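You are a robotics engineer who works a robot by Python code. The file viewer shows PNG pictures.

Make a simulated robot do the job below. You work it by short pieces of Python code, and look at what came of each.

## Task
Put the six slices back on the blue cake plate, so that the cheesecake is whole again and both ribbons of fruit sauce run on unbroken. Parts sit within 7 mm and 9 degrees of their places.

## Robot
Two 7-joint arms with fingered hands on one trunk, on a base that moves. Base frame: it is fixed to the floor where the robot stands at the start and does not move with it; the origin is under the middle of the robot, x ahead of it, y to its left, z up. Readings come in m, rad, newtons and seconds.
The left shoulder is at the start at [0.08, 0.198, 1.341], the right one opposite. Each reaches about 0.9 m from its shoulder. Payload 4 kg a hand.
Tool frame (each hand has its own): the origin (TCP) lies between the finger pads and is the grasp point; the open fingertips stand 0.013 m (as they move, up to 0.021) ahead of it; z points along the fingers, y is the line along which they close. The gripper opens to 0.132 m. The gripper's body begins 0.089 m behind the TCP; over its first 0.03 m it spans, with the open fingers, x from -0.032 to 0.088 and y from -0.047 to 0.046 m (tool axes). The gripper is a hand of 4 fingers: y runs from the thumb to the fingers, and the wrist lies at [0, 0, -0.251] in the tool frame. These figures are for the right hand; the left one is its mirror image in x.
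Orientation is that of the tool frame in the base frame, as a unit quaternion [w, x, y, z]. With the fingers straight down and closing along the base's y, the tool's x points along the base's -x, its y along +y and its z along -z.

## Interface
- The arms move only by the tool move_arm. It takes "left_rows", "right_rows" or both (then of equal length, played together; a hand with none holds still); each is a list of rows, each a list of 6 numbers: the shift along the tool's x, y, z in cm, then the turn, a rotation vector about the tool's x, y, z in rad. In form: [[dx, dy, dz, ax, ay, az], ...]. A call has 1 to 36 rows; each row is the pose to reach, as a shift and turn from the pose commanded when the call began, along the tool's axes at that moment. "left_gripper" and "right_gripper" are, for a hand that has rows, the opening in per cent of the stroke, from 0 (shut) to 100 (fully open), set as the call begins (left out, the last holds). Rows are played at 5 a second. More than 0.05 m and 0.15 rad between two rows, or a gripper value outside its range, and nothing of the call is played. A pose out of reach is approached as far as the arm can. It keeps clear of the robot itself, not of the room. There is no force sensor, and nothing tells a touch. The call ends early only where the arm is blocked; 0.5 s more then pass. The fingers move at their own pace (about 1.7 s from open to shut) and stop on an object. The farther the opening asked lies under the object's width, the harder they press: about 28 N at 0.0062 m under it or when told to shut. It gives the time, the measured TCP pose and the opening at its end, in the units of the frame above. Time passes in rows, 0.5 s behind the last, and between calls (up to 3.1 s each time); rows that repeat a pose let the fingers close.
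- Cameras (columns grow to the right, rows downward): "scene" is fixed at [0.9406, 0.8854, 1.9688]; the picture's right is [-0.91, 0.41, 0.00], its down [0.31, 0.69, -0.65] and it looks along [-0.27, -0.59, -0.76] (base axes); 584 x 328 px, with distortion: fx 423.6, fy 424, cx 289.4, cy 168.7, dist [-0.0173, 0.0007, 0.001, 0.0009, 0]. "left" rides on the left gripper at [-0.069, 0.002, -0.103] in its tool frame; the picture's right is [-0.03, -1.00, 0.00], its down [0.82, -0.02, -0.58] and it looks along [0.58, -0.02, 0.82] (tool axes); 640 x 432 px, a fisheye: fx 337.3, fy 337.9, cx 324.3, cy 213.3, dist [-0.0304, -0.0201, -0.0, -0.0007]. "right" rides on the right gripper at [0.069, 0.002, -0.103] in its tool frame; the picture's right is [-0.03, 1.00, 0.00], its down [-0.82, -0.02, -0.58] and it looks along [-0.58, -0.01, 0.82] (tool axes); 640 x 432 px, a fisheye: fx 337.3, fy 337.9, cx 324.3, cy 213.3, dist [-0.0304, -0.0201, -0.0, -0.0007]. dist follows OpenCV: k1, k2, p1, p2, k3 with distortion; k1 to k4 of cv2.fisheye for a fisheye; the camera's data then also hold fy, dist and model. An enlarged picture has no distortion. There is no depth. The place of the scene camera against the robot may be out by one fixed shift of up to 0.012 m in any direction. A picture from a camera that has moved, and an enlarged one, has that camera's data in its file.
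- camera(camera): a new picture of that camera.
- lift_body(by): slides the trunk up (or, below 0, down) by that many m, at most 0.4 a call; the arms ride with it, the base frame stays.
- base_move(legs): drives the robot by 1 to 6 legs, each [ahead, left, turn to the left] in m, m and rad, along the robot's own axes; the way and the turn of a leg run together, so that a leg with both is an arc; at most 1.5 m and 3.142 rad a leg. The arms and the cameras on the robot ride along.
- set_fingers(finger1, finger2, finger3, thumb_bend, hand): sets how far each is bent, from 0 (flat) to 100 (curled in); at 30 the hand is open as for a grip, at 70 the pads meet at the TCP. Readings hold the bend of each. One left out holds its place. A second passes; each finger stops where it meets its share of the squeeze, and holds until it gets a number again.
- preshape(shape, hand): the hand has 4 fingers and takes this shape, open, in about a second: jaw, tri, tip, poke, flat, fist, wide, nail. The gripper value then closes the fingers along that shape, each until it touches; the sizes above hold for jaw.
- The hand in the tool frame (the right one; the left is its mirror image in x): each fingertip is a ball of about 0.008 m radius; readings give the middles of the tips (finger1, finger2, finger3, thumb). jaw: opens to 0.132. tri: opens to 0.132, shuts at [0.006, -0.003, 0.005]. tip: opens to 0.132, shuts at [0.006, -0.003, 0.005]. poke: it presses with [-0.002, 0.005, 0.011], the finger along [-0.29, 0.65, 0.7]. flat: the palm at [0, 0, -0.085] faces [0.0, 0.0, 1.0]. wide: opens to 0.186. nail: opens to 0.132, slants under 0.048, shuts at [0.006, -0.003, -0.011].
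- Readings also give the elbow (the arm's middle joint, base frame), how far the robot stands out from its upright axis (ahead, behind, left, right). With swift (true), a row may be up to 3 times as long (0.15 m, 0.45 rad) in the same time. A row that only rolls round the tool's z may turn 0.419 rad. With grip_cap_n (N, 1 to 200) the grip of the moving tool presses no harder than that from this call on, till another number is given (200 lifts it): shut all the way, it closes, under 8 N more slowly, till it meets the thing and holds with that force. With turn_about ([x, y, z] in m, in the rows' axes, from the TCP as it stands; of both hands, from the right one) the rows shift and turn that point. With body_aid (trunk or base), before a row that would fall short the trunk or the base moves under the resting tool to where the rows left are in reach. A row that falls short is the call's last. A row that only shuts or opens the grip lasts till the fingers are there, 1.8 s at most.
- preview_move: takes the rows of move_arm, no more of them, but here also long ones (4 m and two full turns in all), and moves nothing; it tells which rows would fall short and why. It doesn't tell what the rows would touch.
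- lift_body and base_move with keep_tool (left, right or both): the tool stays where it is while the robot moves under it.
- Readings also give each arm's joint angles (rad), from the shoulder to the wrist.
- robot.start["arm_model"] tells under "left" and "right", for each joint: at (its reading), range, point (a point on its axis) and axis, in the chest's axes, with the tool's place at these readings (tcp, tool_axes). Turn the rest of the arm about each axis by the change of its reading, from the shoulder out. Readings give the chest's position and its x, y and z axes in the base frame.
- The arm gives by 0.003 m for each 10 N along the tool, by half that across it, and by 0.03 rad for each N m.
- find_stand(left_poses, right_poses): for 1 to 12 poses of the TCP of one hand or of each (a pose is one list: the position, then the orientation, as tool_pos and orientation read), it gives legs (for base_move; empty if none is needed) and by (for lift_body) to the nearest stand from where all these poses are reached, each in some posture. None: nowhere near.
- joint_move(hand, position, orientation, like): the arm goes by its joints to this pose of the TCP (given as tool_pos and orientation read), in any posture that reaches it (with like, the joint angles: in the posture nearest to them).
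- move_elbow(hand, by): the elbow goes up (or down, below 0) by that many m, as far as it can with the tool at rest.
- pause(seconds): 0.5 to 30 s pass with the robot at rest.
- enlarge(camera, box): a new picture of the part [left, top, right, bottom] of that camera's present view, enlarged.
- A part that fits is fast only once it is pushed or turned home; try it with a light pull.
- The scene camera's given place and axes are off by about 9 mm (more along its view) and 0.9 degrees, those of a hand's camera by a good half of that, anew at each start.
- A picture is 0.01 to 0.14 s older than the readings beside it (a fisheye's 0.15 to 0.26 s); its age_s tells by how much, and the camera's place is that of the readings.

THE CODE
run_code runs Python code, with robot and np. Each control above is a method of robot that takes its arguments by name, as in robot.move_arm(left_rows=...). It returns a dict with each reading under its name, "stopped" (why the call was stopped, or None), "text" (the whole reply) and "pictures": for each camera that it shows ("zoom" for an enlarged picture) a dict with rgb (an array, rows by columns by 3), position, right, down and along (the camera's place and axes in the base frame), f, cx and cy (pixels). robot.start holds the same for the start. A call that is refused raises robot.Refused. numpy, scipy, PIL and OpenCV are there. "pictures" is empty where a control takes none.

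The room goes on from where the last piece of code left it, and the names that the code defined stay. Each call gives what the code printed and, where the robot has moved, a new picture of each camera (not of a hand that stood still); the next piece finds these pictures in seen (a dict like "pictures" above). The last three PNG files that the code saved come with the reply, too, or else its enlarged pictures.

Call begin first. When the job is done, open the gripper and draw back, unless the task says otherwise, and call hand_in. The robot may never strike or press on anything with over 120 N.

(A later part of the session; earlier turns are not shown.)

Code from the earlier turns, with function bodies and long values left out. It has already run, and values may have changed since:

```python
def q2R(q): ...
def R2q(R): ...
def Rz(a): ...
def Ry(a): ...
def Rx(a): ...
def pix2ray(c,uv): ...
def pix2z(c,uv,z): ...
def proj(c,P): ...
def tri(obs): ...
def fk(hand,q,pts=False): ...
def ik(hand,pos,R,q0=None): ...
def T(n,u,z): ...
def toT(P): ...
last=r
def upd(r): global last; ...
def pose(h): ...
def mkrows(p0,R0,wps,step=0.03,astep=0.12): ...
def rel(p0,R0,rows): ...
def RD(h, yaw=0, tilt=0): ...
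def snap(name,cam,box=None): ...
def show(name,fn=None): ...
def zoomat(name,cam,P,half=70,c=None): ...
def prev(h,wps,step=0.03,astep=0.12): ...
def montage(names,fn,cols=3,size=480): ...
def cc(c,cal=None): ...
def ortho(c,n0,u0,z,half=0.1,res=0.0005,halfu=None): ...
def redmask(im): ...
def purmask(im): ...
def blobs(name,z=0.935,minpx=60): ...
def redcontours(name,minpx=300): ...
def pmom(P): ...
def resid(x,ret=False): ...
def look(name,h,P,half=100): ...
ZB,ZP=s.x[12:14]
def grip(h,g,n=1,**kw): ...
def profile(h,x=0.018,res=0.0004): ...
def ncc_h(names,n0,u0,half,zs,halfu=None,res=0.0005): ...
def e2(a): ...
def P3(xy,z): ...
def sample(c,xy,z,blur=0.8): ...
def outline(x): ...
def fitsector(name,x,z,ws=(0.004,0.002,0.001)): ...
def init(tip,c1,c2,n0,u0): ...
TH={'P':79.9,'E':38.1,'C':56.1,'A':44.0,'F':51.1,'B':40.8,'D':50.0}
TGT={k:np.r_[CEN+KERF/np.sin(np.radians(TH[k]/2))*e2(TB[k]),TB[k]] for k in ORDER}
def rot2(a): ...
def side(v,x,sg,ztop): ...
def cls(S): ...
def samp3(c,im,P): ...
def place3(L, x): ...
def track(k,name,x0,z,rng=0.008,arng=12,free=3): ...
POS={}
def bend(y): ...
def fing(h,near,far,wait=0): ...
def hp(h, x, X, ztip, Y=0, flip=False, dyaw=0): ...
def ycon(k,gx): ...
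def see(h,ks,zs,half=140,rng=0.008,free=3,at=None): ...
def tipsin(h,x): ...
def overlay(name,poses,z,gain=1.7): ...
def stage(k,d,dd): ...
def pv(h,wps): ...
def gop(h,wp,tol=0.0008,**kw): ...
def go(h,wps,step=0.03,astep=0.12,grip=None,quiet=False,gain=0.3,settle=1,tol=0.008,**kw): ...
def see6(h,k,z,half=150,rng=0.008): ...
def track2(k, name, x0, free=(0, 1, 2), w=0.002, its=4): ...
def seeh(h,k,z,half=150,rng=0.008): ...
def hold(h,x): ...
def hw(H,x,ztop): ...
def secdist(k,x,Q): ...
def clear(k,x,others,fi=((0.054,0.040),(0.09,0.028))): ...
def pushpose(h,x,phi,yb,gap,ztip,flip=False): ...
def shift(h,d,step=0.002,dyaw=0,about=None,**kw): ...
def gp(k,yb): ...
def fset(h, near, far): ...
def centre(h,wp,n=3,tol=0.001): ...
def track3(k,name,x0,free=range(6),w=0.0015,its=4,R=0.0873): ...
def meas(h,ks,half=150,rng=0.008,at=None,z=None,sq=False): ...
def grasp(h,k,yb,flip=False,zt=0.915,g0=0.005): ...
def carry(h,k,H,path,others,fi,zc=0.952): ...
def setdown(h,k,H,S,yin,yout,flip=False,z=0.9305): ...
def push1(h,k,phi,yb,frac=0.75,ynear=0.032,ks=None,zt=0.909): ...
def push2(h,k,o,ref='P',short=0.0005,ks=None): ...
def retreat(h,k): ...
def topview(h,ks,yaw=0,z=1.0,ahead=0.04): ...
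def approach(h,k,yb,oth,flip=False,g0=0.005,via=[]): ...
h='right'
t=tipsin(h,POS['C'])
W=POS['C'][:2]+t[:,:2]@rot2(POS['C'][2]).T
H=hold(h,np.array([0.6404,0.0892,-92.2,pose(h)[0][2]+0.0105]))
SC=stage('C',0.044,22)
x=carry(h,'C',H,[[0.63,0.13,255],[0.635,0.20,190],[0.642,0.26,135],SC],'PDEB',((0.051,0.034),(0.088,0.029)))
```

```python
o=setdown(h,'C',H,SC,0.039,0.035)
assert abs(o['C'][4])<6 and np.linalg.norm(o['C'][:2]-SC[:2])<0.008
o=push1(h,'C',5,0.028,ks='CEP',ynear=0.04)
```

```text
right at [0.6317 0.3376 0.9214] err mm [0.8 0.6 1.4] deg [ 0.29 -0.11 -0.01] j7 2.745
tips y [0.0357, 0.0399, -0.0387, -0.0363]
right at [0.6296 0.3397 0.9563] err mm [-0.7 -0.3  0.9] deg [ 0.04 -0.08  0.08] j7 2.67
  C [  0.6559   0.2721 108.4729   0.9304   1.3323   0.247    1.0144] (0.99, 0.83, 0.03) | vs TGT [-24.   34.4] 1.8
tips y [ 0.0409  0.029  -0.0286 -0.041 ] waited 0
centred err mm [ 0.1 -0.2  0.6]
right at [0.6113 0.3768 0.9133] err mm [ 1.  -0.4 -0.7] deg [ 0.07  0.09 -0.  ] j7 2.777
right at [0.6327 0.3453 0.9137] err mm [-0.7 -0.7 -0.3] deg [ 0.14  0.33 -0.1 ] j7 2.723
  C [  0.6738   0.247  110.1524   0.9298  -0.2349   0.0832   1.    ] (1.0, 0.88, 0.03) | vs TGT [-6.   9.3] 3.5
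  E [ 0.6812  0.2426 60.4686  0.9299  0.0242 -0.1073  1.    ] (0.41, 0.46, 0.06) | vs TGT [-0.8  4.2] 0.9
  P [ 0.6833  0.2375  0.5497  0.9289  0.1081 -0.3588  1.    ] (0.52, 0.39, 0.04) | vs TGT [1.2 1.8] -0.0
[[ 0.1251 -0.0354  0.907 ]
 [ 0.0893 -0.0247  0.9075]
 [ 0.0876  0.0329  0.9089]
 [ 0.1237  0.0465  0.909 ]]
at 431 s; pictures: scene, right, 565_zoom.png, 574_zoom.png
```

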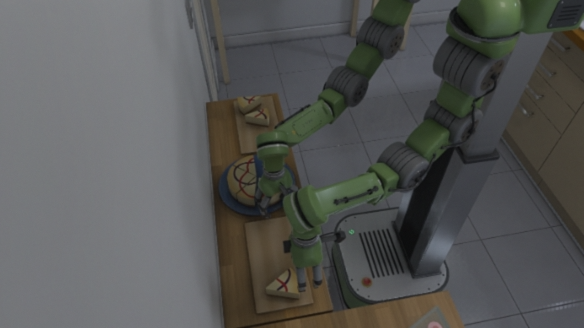

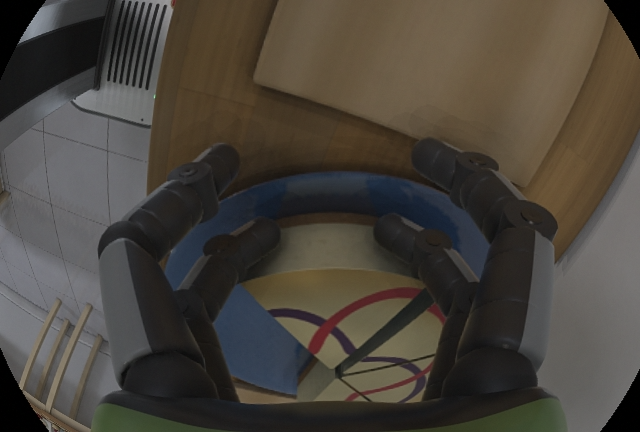

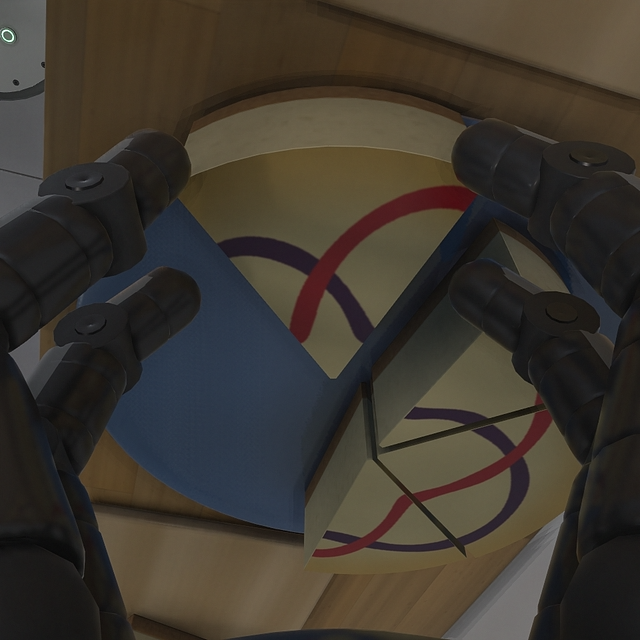

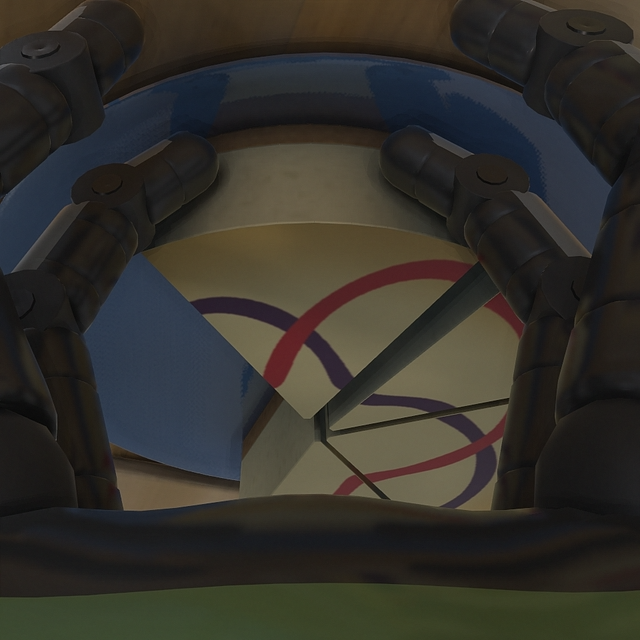

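```python
o=push2(h,'C',o,ks='CEP',short=0.001)
retreat(h,'C')
o=topview(h,'PDEC',yaw=-20,z=1.03,ahead=-0.025)
```

```text
push by [ 6.8 -7.3] -3.5
right at [0.6462 0.3413 0.9154] err mm [-0.1  0.4  1.4] deg [0.08 0.08 0.15] j7 2.775
  C [  0.6802   0.2406 108.245    0.9291  -0.2298   0.1632   1.    ] (1.0, 0.86, 0.03) | vs TGT [0.3 2.9] 1.6
  E [ 0.6814  0.2427 60.1951  0.9287 -0.2357 -0.2426  1.    ] (0.62, 0.46, 0.04) | vs TGT [-0.6  4.4] 0.6
  P [ 0.6828  0.2385  0.5607  0.9284 -0.0933 -0.2609  1.    ] (0.75, 0.5, 0.04) | vs TGT [0.8 2.8] 0.0
tips y [ 0.0742  0.0738 -0.0743 -0.0739] waited 1
right at [0.6568 0.242  1.0289] err mm [-0.2 -2.2 -1.1] deg [ 0.47 -0.03  0.  ] j7 1.405
P [0.6814 0.2374 0.6729 0.9288] (1.0, 0.87, 0.02)
D [  0.6785   0.2372 294.6405   0.9311] (1.0, 0.87, 0.03)
E [ 0.6794  0.2409 60.3393  0.9306] (1.0, 0.86, 0.05)
C [  0.6783   0.2383 108.3288   0.9308] (1.0, 0.88, 0.02)
P apex err (out,ccw) mm [0. 0.] centre err [-0.  0.] deg 0.0
D apex err (out,ccw) mm [-1.7 -0.1] centre err [-1.7 -1.2] deg -1.1
E apex err (out,ccw) mm [0.3 0.9] centre err [0.3 1.5] deg 0.6
C apex err (out,ccw) mm [-1.3 -0. ] centre err [-1.4  1.5] deg 1.5
at 441 s; pictures: scene, right, top.png
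```

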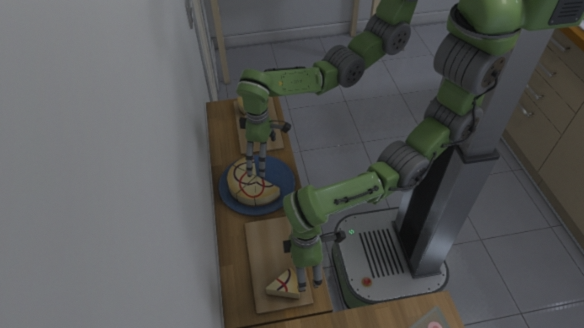

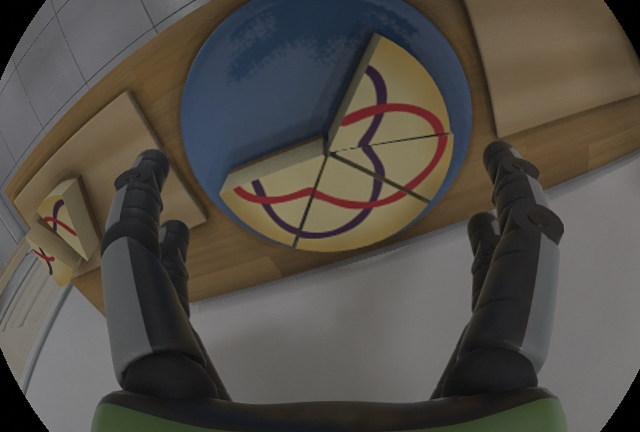

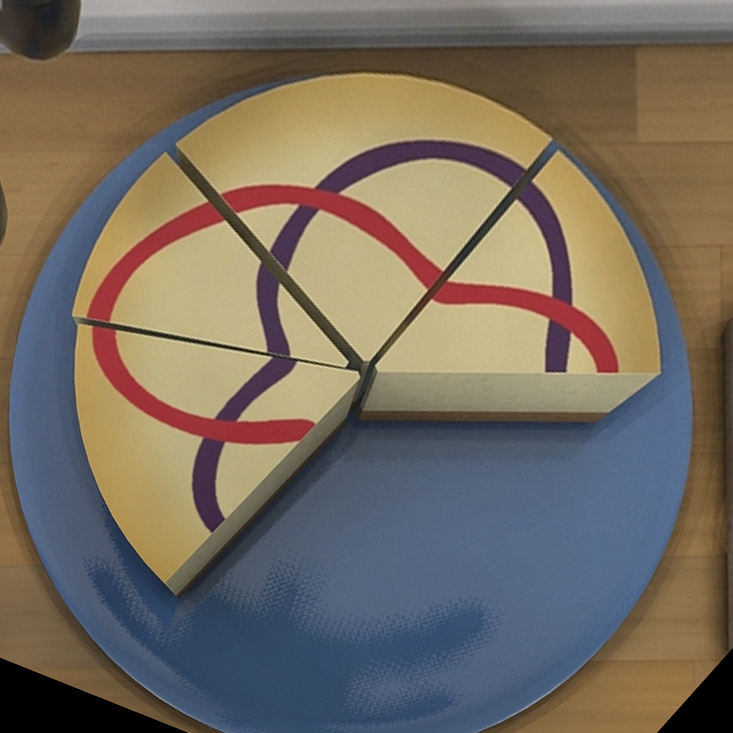

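```python
def topview_old(): pass
go(h,[(T(0.63,0.05,1.02),RD(h,-5))])
o=meas(h,'BA',170,z=ZB)
for k in 'BA': POS[k]=o[k][:3].copy()
approach(h,'B',0.022,'A')
H=grasp(h,'B',0.022)
SB=stage('B',0.046,-20)
print(SB,clear('B',SB,'DC',((0.055,0.034),(0.091,0.024))),toT(hw(H,SB,ZP)[0]))
```

```text
right at [0.6303 0.0489 1.0204] err mm [ 0.3 -1.1  0.4] deg [-0.21  0.15 -0.04] j7 0.721
  B [  0.6897  -0.047  175.5013   0.9301  -0.0089   0.3354   1.    ] (0.98, 0.89, 0.03) | vs POS [-1.   0.6] -0.0
  A [ 0.6153 -0.1365 13.8519  0.9326  0.763   0.5223  1.    ] (0.23, 0.32, 0.04) | vs POS [-2.2  2.3] 0.5
clear inner {'A': (np.float64(35.9), np.float64(22.7))} outer {'A': (np.float64(35.9), np.float64(55.1))}
tips y [ 0.0238  0.0348 -0.0334 -0.0227] waited 1
right at [ 0.612  -0.0407  0.9865] err mm [0.2 0.2 1.5] deg [-0.08  0.24 -0.2 ] j7 0.597
centred err mm [-0.3 -0.3  0.9]
  B [  0.6893  -0.0472 175.7018   0.9298  -0.1716  -0.1403   1.    ] (1.0, 0.76, 0.08) | vs POS [-0.4 -0.2] 0.2
centred err mm [ 0.2  0.6 -1.4]
[[ 0.0959 -0.0245  0.9435]
 [ 0.06   -0.0353  0.9442]
 [ 0.0596  0.0329  0.9448]
 [ 0.0977  0.022   0.9438]]
right at [ 0.6137 -0.0404  0.9191] err mm [ 2.4  1.  -0.9] deg [-0.19  0.26 -0.4 ] j7 0.75
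right at [ 0.6192 -0.0415  0.9197] err mm [ 0.9  0.3 -0.3] deg [0.47 0.04 0.18] j7 0.738
  B [  0.6904  -0.0447 176.88     0.9306   1.1398  -0.2075   0.9261] (1.0, 0.74, 0.05) | vs POS [1.1 2.5] 1.2
[[ 0.0887 -0.0185  0.9129]
 [ 0.0521 -0.0258  0.9145]
 [ 0.0541  0.0292  0.9136]
 [ 0.0908  0.0093  0.9143]]
right at [ 0.619  -0.0409  0.9325] err mm [0.4 0.9 0.6] deg [ 0.31 -0.09  0.13] j7 0.714
  B [  0.6898  -0.0455 176.6722   0.9419   4.8459  -1.5232   0.9231] (1.0, 0.74, 0.05) | vs POS [-0.5 -0.8] -0.2
[[ 0.0887 -0.0194  0.9252]
 [ 0.0522 -0.0267  0.9267]
 [ 0.0543  0.0279  0.9246]
 [ 0.0908  0.0085  0.9266]]
slice rose 0.0114 hand rose 0.0123
[  0.65008317   0.19765971 250.2       ] {'D': (np.float64(29.3), np.float64(6.9)), 'C': (np.float64(49.2), np.float64(95.0))} [0.62555798 0.13091372 0.91895683]
at 462 s; pictures: scene, right, 603_zoom.png, 615_zoom.png, 619_zoom.png
```

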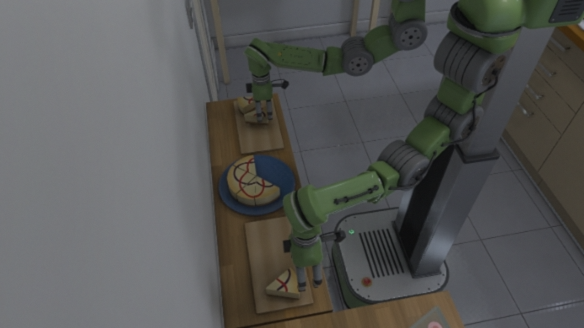

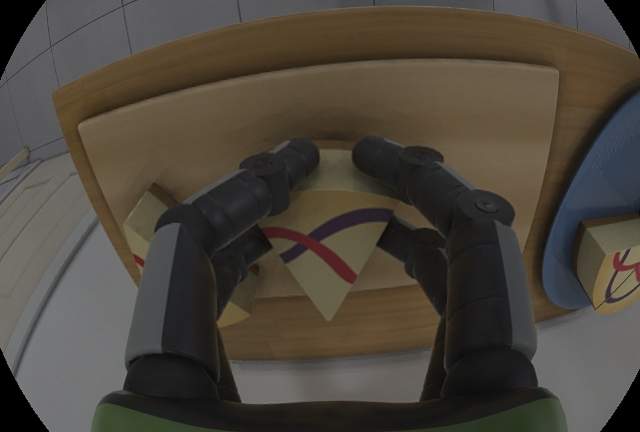

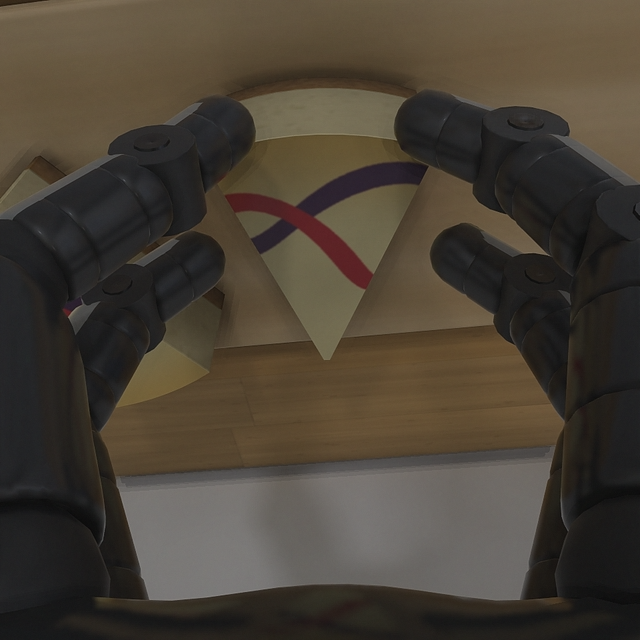

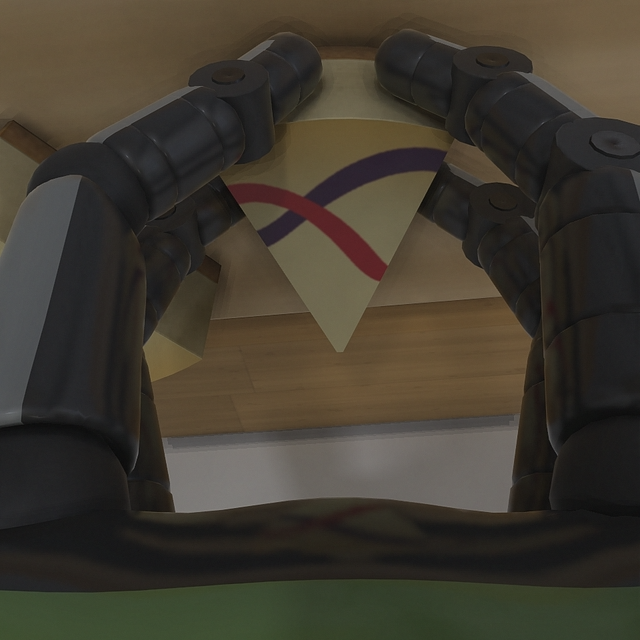

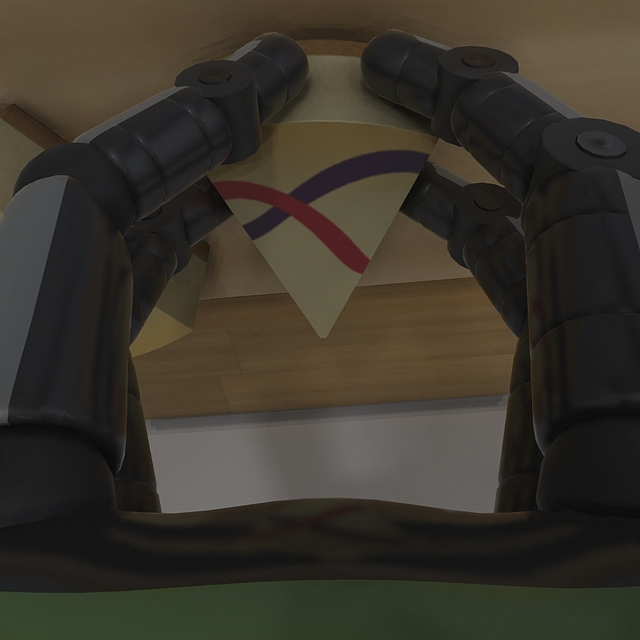

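```python
upd(robot.set_fingers(hand=h,finger1=bend(0.008),thumb_bend=bend(0.008)))
shift(h,[0,0,0.008],step=0.004)
o=meas(h,'B',z=ZB+0.02,sq=True);x=o['B'];print(tipsin(h,x[:3]));assert abs(x[4])<8
POS['B']=x[:3].copy();H=hold(h,np.r_[x[:3],pose(h)[0][2]+0.0097])
x=carry(h,'B',H,[[0.675,0.03,180],[0.635,0.13,215],[0.638,0.18,245],SB],'PDCA',((0.054,0.029),(0.09,0.019)),zc=0.954)
```

```text
right at [ 0.6175 -0.0418  0.9407] err mm [-1.3 -0.3  0.6] deg [0.24 0.05 0.09] j7 0.695
  B [  0.6938  -0.045  180.0442   0.9449   8.571   -1.7231   0.9592] (1.0, 0.73, 0.08) | vs POS [3.9 0.5] 3.4
[[ 0.0938 -0.0153  0.9347]
 [ 0.0573 -0.0273  0.9341]
 [ 0.0608  0.0278  0.9335]
 [ 0.0942  0.0051  0.9353]]
Traceback (most recent call last):
  File "code61", line 4, in <module>
    o=meas(h,'B',z=ZB+0.02,sq=True);x=o['B'];print(tipsin(h,x[:3]));assert abs(x[4])<8
                                                                           ^^^^^^^^^^^
AssertionError
at 464 s; pictures: scene, right, 625_zoom.png
```

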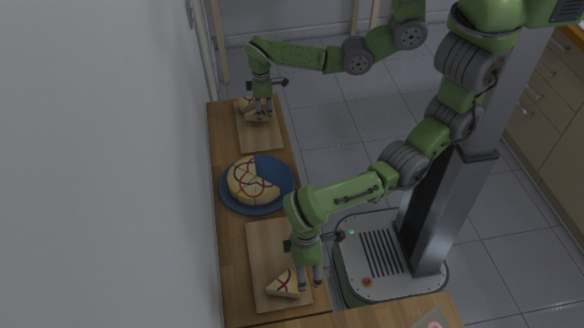

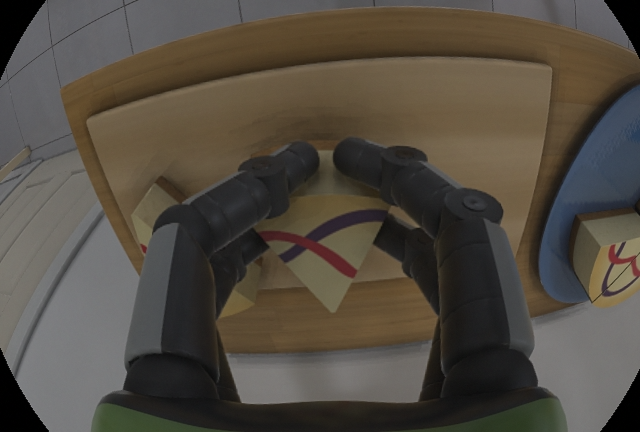

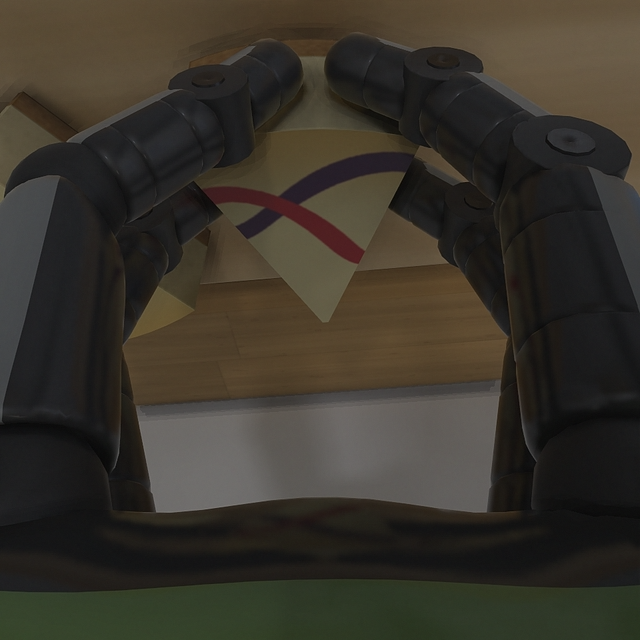

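```python
shift(h,[0,0,-0.016],step=0.003,settle=2)
fing(h,0.027,0.036,1.5)
shift(h,[-0.004,0,0],step=0.003)
POS['B']=x[:3].copy()
o=meas(h,'B',z=ZB,sq=True);POS['B']=o['B'][:3].copy();print(tipsin(h,POS['B']))
```

```text
right at [ 0.6176 -0.0424  0.9243] err mm [-0.7 -0.8  0. ] deg [-0.13 -0.38  0.06] j7 0.733
tips y [0.0282, 0.0362, -0.0364, -0.0281]
right at [ 0.6146 -0.0417  0.9253] err mm [0.5 0.1 1. ] deg [-0.08 -0.15  0.04] j7 0.728
  B [  0.6922  -0.0469 178.4188   0.9312   1.1573  -0.4839   0.9756] (1.0, 0.88, 0.05) | vs POS [-1.6 -1.9] -1.6
[[ 0.0943 -0.0322  0.9201]
 [ 0.0574 -0.0385  0.9201]
 [ 0.0611  0.034   0.9208]
 [ 0.0976  0.024   0.9194]]
at 470 s; pictures: scene, right, 633_zoom.png
```

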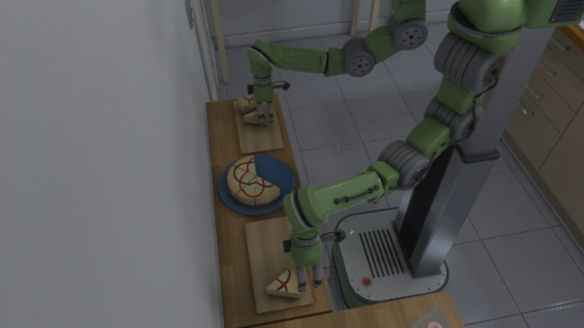

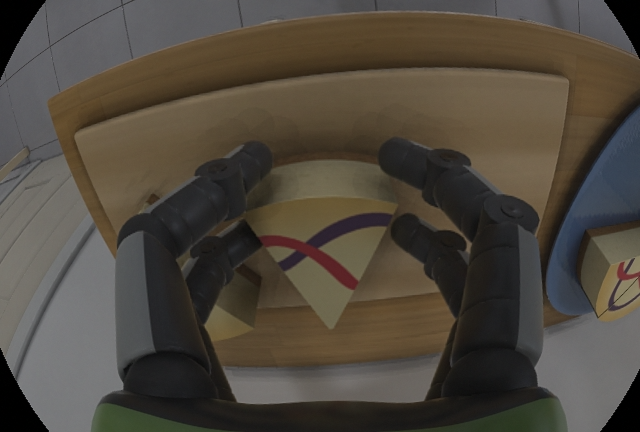

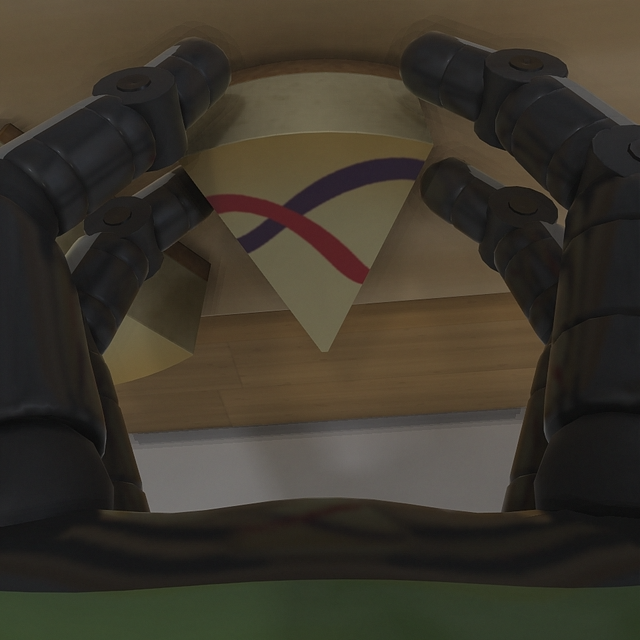

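```python
yb=0.0275;gx,Xo=gp('B',yb)
centre(h,hp(h,POS['B'],gx+0.018+0.005,0.918))
fset(h,yb,ycon('B',gx+0.005)+0.002)
o=meas(h,'B',z=ZB);POS['B']=o['B'][:3].copy();print(tipsin(h,POS['B']))
H=grasp(h,'B',yb,zt=0.916)
```

```text
centred err mm [-1.7  0.2 -0.8]
tips y [ 0.0282  0.0328 -0.0331 -0.0281] waited 0
  B [  0.6945  -0.0468 178.3933   0.9287  -0.0039  -0.4137   1.    ] (1.0, 0.89, 0.08) | vs POS [2.3 0.2] -0.0
[[ 0.0988 -0.0281  0.9168]
 [ 0.0635 -0.0328  0.9173]
 [ 0.0613  0.0331  0.9174]
 [ 0.0995  0.0282  0.9165]]
right at [ 0.6172 -0.0454  0.9209] err mm [-0.6 -0.7 -0.1] deg [-0.02 -0.11  0.04] j7 0.689
right at [ 0.6238 -0.0445  0.9216] err mm [-1.   0.3  0.6] deg [0.   0.   0.04] j7 0.698
  B [  0.6953  -0.0461 178.1065   0.9309   1.3241   1.767    0.9153] (1.0, 0.81, 0.05) | vs POS [0.9 0.7] -0.3
[[ 0.0898 -0.0236  0.9151]
 [ 0.0544 -0.0259  0.9159]
 [ 0.0542  0.0279  0.916 ]
 [ 0.0897  0.0193  0.9153]]
right at [ 0.6253 -0.0446  0.9337] err mm [0.8 0.1 0.5] deg [-0.11  0.02  0.15] j7 0.672
  B [  0.6963  -0.0449 178.3138   0.941    2.6288   1.3042   0.9073] (1.0, 0.81, 0.05) | vs POS [1.  1.2] 0.2
[[ 0.0885 -0.0202  0.9273]
 [ 0.0534 -0.0248  0.9278]
 [ 0.0534  0.029   0.9279]
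 [ 0.0889  0.0202  0.9272]]
slice rose 0.0101 hand rose 0.0119
at 482 s; pictures: scene, right, 643_zoom.png, 652_zoom.png, 656_zoom.png
```

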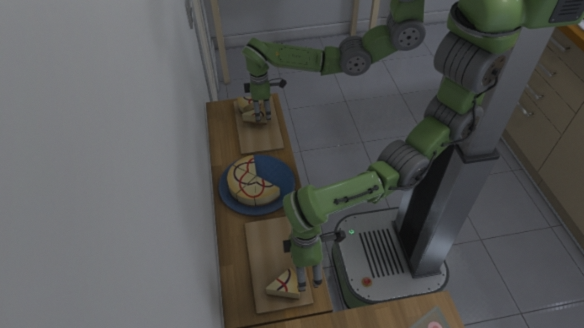

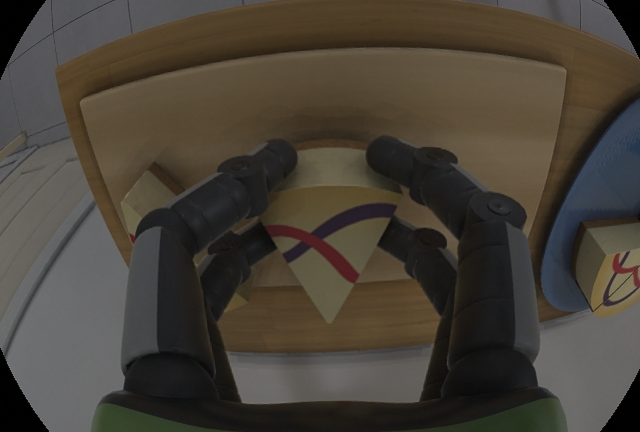

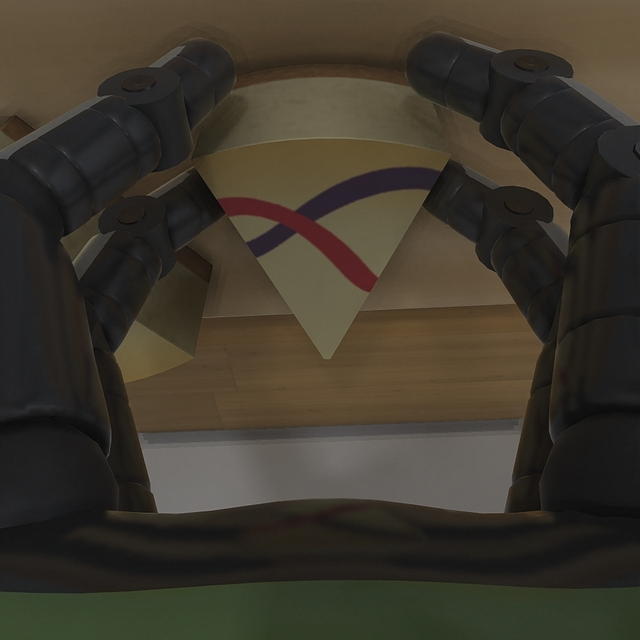

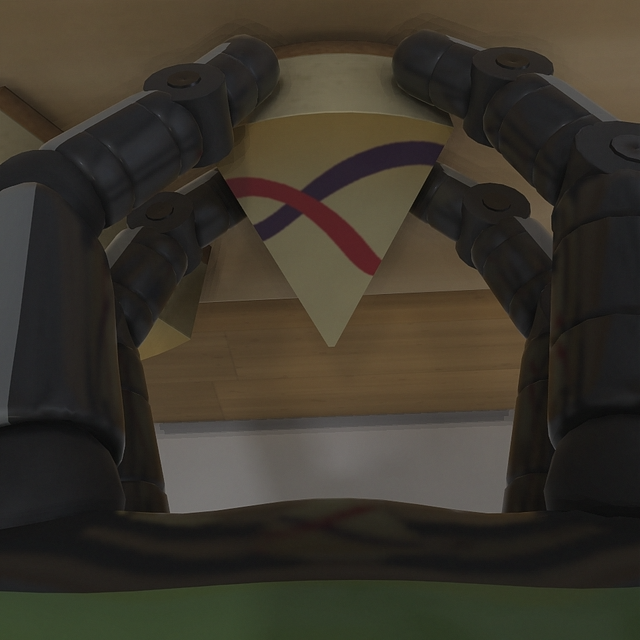

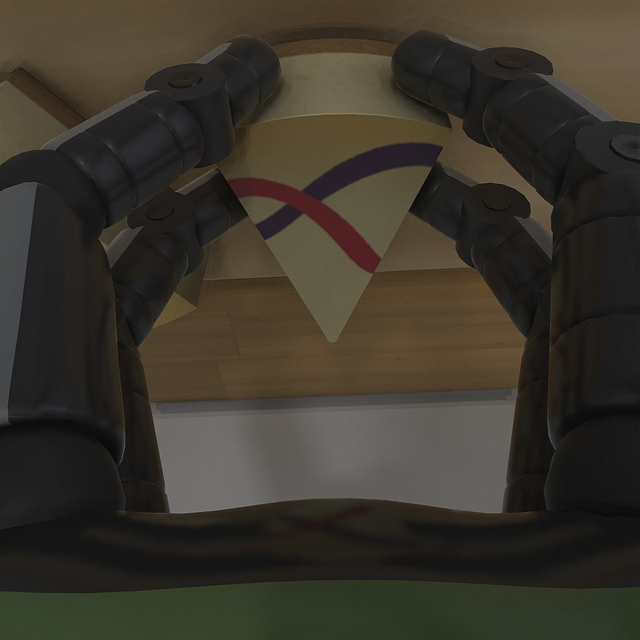

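```python
shift(h,[0,0,0.008],step=0.004)
o=meas(h,'B',z=ZB+0.019,sq=True);x=o['B'];print(tipsin(h,x[:3]),x[3]-pose(h)[0][2]);assert abs(x[4])<4.5
POS['B']=x[:3].copy();H=hold(h,np.r_[x[:3],pose(h)[0][2]+0.007])
x=carry(h,'B',H,[[0.675,0.03,180],[0.635,0.13,215],[0.638,0.18,245],SB],'PDCA',((0.054,0.029),(0.09,0.021)),zc=0.951)
```

```text
right at [ 0.6243 -0.0455  0.9402] err mm [-0.5 -0.8 -1.1] deg [-0.08  0.01  0.11] j7 0.654
  B [  0.6963  -0.0464 178.3597   0.95     2.7082   1.3933   0.9062] (1.0, 0.82, 0.05) | vs POS [-0.1 -1.5] 0.0
[[ 0.0898 -0.0209  0.9338]
 [ 0.0547 -0.0255  0.9343]
 [ 0.0547  0.0283  0.9344]
 [ 0.0902  0.0195  0.9337]] 0.009781206235973117
least clearance mm {'P': 49.7, 'D': 6.7, 'C': 49.2, 'A': 23.0}
right at [0.6282 0.1306 0.9331] err mm [1.4 1.1 0.1] deg [ 0.15 -0.05 -0.05] j7 -0.143
  B [  0.6514   0.1973 250.4096   0.9417   3.2395   0.7946   0.9073] (1.0, 0.86, 0.05) | vs TGT [-28.1 -35.7] 0.2
[[ 0.0884 -0.0218  0.9267]
 [ 0.0533 -0.0262  0.9273]
 [ 0.0536  0.0276  0.9273]
 [ 0.0901  0.0185  0.9271]]
at 489 s; pictures: scene, right, 661_zoom.png, 665_zoom.png
```

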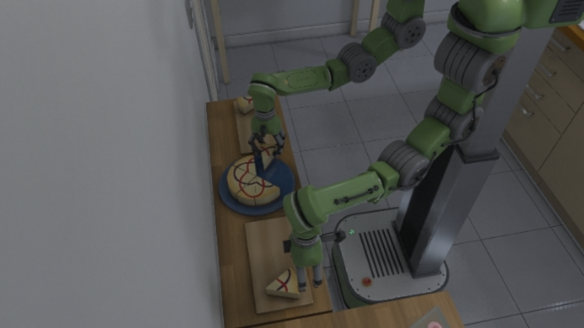

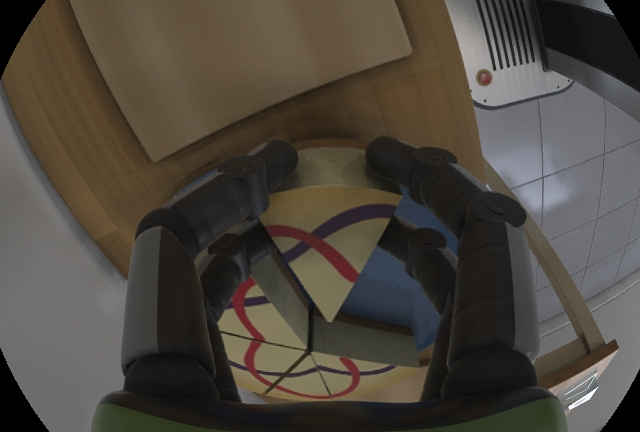

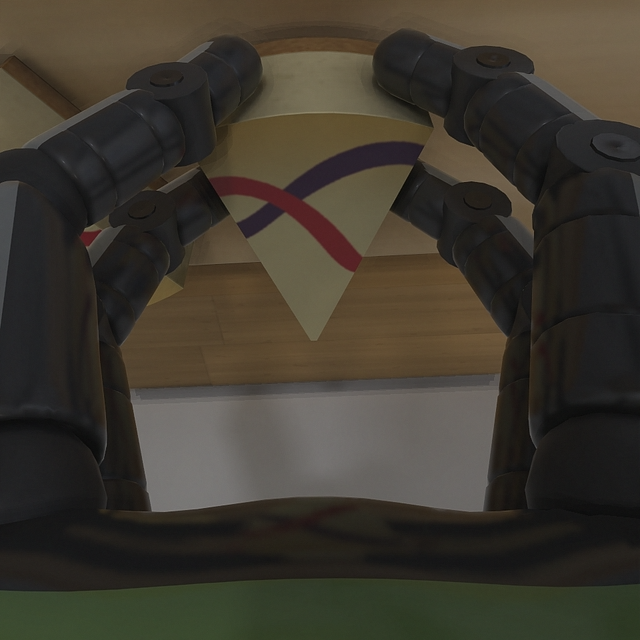

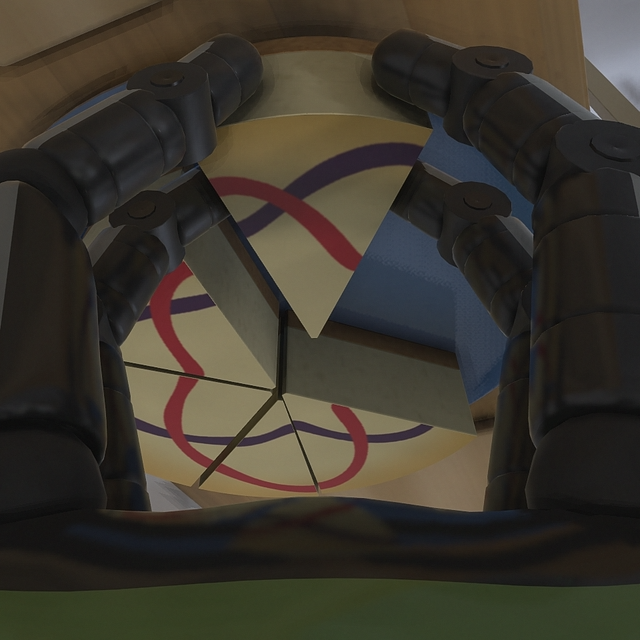

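```python
o=setdown(h,'B',H,SB,0.032,0.028)
assert abs(o['B'][4])<6 and np.linalg.norm(o['B'][:2]-SB[:2])<0.008
o=push1(h,'B',-3,0.020,ks='BDCP',ynear=0.04)
```

```text
right at [0.6282 0.131  0.9244] err mm [1.4 1.5 0.9] deg [ 0.15 -0.05 -0.05] j7 -0.122
tips y [0.029, 0.0324, -0.033, -0.0286]
right at [0.6258 0.1278 0.9573] err mm [-0.4  0.7 -1.5] deg [ 0.11 -0.03 -0.03] j7 -0.201
  B [  0.6535   0.198  250.8546   0.9316   3.5702  -0.1453   0.9744] (1.0, 0.87, 0.05) | vs TGT [-26. -35.] 0.7
tips y [ 0.0403  0.0194 -0.0202 -0.0412] waited 0
centred err mm [-0.7 -0.1 -0.8]
right at [0.6083 0.0905 0.9128] err mm [-1.3  0.5 -1.2] deg [-0.26  0.26 -0.07] j7 -0.159
right at [0.6316 0.1222 0.9141] err mm [ 0.8 -0.9  0.1] deg [0.05 0.15 0.07] j7 -0.077
  B [  0.6734   0.2254 247.98     0.9286  -0.0634  -0.0743   1.    ] (1.0, 0.88, 0.07) | vs TGT [-6.2 -7.6] -2.2
  D [  0.6783   0.232  294.4679   0.9297   0.1818   0.0118   1.    ] (0.72, 0.49, 0.03) | vs TGT [-3.2 -1.5] -1.1
  C [  0.6785   0.2334 108.6298   0.9295   0.5488  -0.555    1.    ] (0.34, 0.31, 0.03) | vs TGT [-1.4 -4.4] 2.0
  P [0.6814 0.2352 0.6059 0.9283 0.3009 0.2711 1.    ] (0.37, 0.31, 0.03) | vs TGT [-0.7 -0.5] 0.1
[[ 0.1292 -0.0407  0.9096]
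 [ 0.0935 -0.0197  0.9102]
 [ 0.093   0.0201  0.9089]
 [ 0.1302  0.0408  0.9091]]
at 504 s; pictures: scene, right, 673_zoom.png, 682_zoom.png
```

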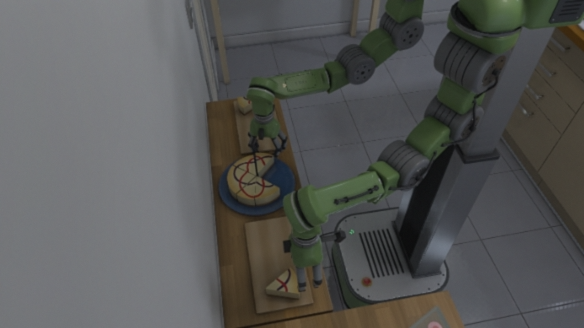

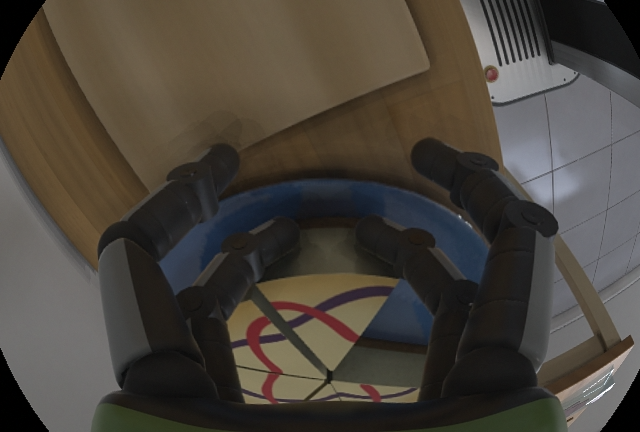

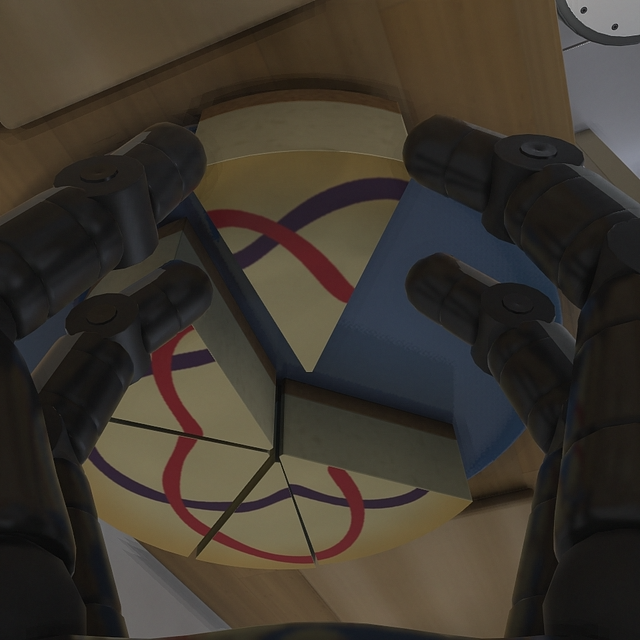

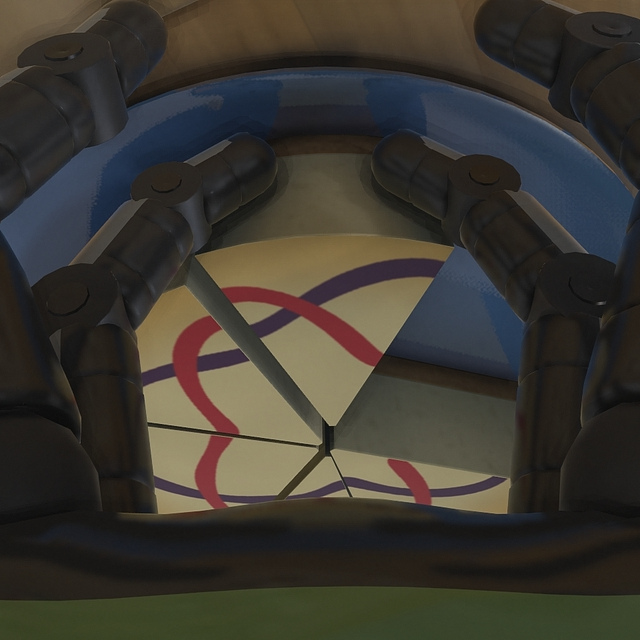

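```python
o=push2(h,'B',o,ks='BDP',short=0.001)
retreat(h,'B')
o=topview(h,'PDECB',yaw=20,z=1.03,ahead=-0.025)
```

```text
push by [5.1 6.2] 2.2
right at [0.6411 0.1271 0.9147] err mm [ 1.1 -0.6  0.7] deg [-0.15  0.05 -0.1 ] j7 -0.099
  B [  0.6784   0.2313 249.1454   0.9285  -0.0966  -0.0549   1.    ] (1.0, 0.88, 0.07) | vs TGT [-1.2 -1.7] -1.1
  D [  0.6787   0.2329 294.6072   0.9292   0.061    0.0702   1.    ] (0.77, 0.51, 0.02) | vs TGT [-2.8 -0.6] -1.0
  P [0.6811 0.2352 0.601  0.9284 0.3225 0.2003 1.    ] (0.5, 0.36, 0.02) | vs TGT [-0.9 -0.5] 0.1
tips y [ 0.0742  0.0752 -0.0736 -0.0759] waited 2
right at [0.6559 0.2276 1.0317] err mm [-1.1  0.4  1.7] deg [-0.12  0.11  0.03] j7 0.677
P [0.6829 0.2352 0.6848 0.9279] (1.0, 0.87, 0.02)
D [  0.6803   0.2344 294.5908   0.9299] (1.0, 0.89, 0.03)
E [ 0.6812  0.2383 60.2479  0.9292] (1.0, 0.87, 0.04)
C [  0.68     0.2354 108.298    0.9297] (1.0, 0.88, 0.03)
B [  0.6797   0.232  248.9626   0.9296] (1.0, 0.88, 0.05)
P apex err (out,ccw) mm [0. 0.] centre err [-0.  0.] deg 0.0
D apex err (out,ccw) mm [-1.7 -0.1] centre err [-1.7 -1.2] deg -1.1
E apex err (out,ccw) mm [0.2 1. ] centre err [0.2 1.6] deg 0.6
C apex err (out,ccw) mm [-1.4  0.1] centre err [-1.4  1.6] deg 1.6
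B apex err (out,ccw) mm [0.2 0.5] centre err [ 0.2 -0.8] deg -1.3
at 514 s; pictures: scene, right, top.png
```

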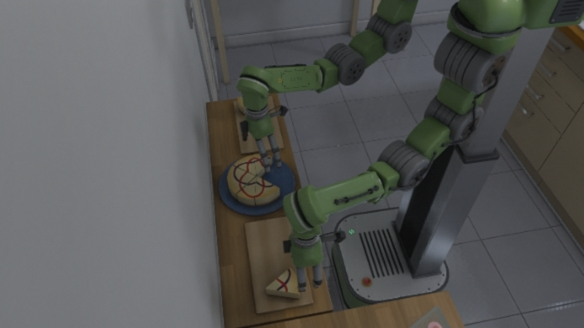

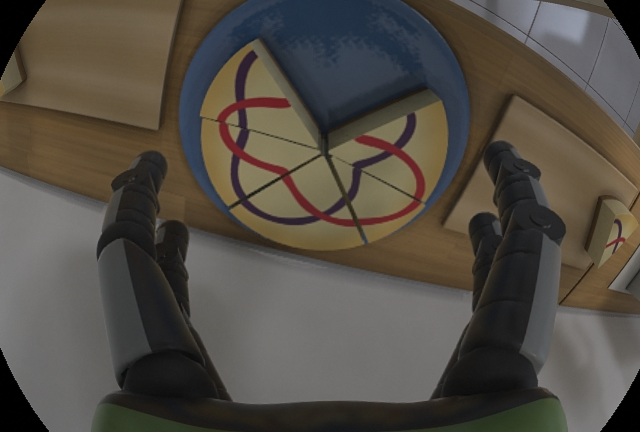

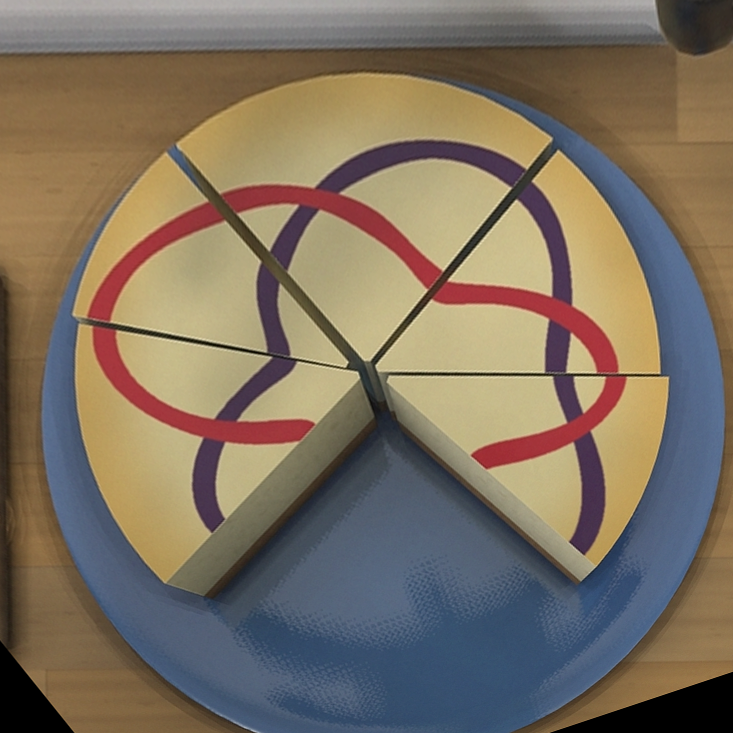

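```python
def facepose(h,x,k,sg,r,gap,zt):
    a=x[2]+sg*TH[k]/2;nrm=a+sg*90
    p=x[:2]+r*e2(a)+(0.0065+0.018+gap)*e2(nrm)
    return T(p[0],p[1],zt+0.005),RD(h,nrm+180)
def faceoff(x,k,sg,r,dP=np.zeros(2)):
    t=TGT[k];a=x[2]+sg*TH[k]/2;at=t[2]+sg*TH[k]/2
    return (x[:2]+r*e2(a)-dP-t[:2]-r*e2(at))@e2(at+sg*90)
print('C face offset',faceoff(POS['C'],'C',1,0.045),faceoff(POS['C'],'C',1,0.075),'B',faceoff(POS['B'],'B',-1,0.045),faceoff(POS['B'],'B',-1,0.075))
fset(h,0.02,0.014)
wp=facepose(h,POS['C'],'C',1,0.064,0.006,0.947)
go(h,[facepose(h,POS['C'],'C',1,0.064,0.006,0.99)]);centre(h,wp,tol=0.0015)
W=toT(pose(h)[0]+np.array(last[h+'_fingertips'])@pose(h)[1].T)[:,:2];print([ (k,secdist(k,POS[k],W).round(4)) for k in 'CB'])
go(h,[facepose(h,POS['C'],'C',1,0.064,0.006,0.907)],step=0.01)
go(h,[facepose(h,POS['C'],'C',1,0.064,0.001,0.907)],step=0.002,settle=2)
o=meas(h,'CEP',150);print(faceoff(o['C'],'C',1,0.064))
W=toT(pose(h)[0]+np.array(last[h+'_fingertips'])@pose(h)[1].T)[:,:2];print(secdist('C',o['C'],W).round(4))
```

```text
C face offset 0.0019410188214262047 0.0027653857797064973 B 0.0005205279715438314 0.001203721611077765
tips y [ 0.0209  0.0149 -0.015  -0.021 ] waited 2
right at [0.6127 0.2598 0.9951] err mm [-0.2  1.2  0.1] deg [-0.08 -0.14 -0.18] j7 0.394
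centred err mm [ 0.7 -0.4 -0.7]
[('C', array([0.0482, 0.0123, 0.0122, 0.0492])), ('B', array([0.0882, 0.0806, 0.0508, 0.0463]))]
right at [0.6133 0.257  0.9112] err mm [ 0.4 -1.6 -0.8] deg [-0.03  0.11 -0.18] j7 0.585
right at [0.6165 0.2622 0.911 ] err mm [ 0.2  0.  -1. ] deg [-0.14  0.08  0.18] j7 0.585
  C [  0.6793   0.2395 108.5572   0.9285  -0.1488  -0.3425   1.    ] (0.87, 0.73, 0.03) | vs TGT [-0.6  1.7] 1.9
  E [ 0.6796  0.2398 60.8356  0.9289  0.2912  0.137   1.    ] (0.5, 0.46, 0.02) | vs TGT [-2.5  1.5] 1.3
  P [ 0.6789  0.2372  1.0875  0.9293 -0.3226  0.3794  1.    ] (0.28, 0.32, 0.03) | vs TGT [-3.1  1.5] 0.5
0.0013180354009663677
[0.0446 0.0086 0.0085 0.0455]
at 524 s; pictures: scene, right, 712_zoom.png
```

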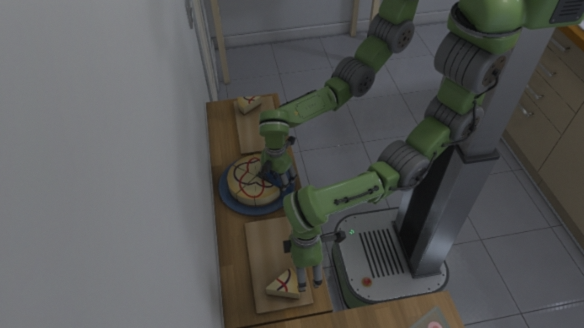

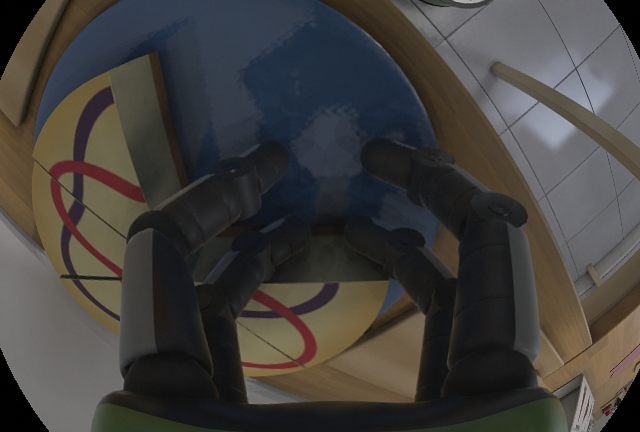

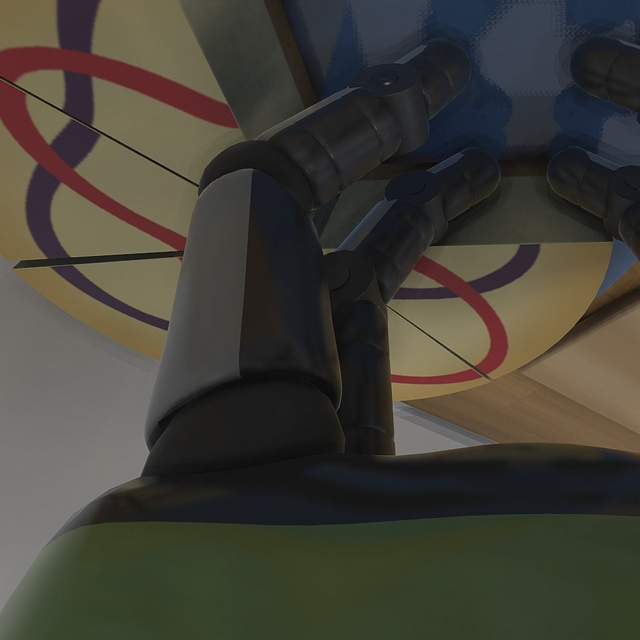

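```python
shift(h,0.002*e2(46),step=0.001,gain=0,settle=3)
shift(h,-0.006*e2(46),step=0.003,quiet=True);shift(h,[0,0,0.06],step=0.015,quiet=True)
o=topview(h,'PDECB',yaw=0,z=1.03,ahead=-0.025)
print('C face offset',faceoff(POS['C'],'C',1,0.045),faceoff(POS['C'],'C',1,0.075))
```

```text
right at [0.6183 0.2639 0.9119] err mm [0.5 0.2 0.2] deg [-0.07 -0.06  0.13] j7 0.588
tips y [ 0.0738  0.0735 -0.0736 -0.0744] waited 1
right at [0.6559 0.2344 1.0305] err mm [ 0.4 -1.3  0.5] deg [ 0.14  0.21 -0.29] j7 1.002
P [0.681  0.2368 0.7593 0.9288] (1.0, 0.87, 0.02)
D [  0.6783   0.2363 294.6643   0.931 ] (1.0, 0.89, 0.03)
E [ 0.6802  0.2399 60.8613  0.9299] (1.0, 0.82, 0.05)
C [  0.68     0.2413 108.8881   0.9305] (1.0, 0.84, 0.02)
B [  0.6777   0.2339 249.017    0.931 ] (1.0, 0.89, 0.05)
P apex err (out,ccw) mm [0. 0.] centre err [0. 0.] deg 0.0
D apex err (out,ccw) mm [-1.6 -0.1] centre err [-1.6 -1.2] deg -1.1
E apex err (out,ccw) mm [0.3 0.3] centre err [0.3 1.4] deg 1.1
C apex err (out,ccw) mm [ 1.8 -2.9] centre err [ 1.8 -0.9] deg 2.1
B apex err (out,ccw) mm [0.2 0.5] centre err [ 0.2 -0.8] deg -1.3
C face offset -0.0017981505093326287 -0.0007183089576469253
at 532 s; pictures: scene, right, top.png
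```

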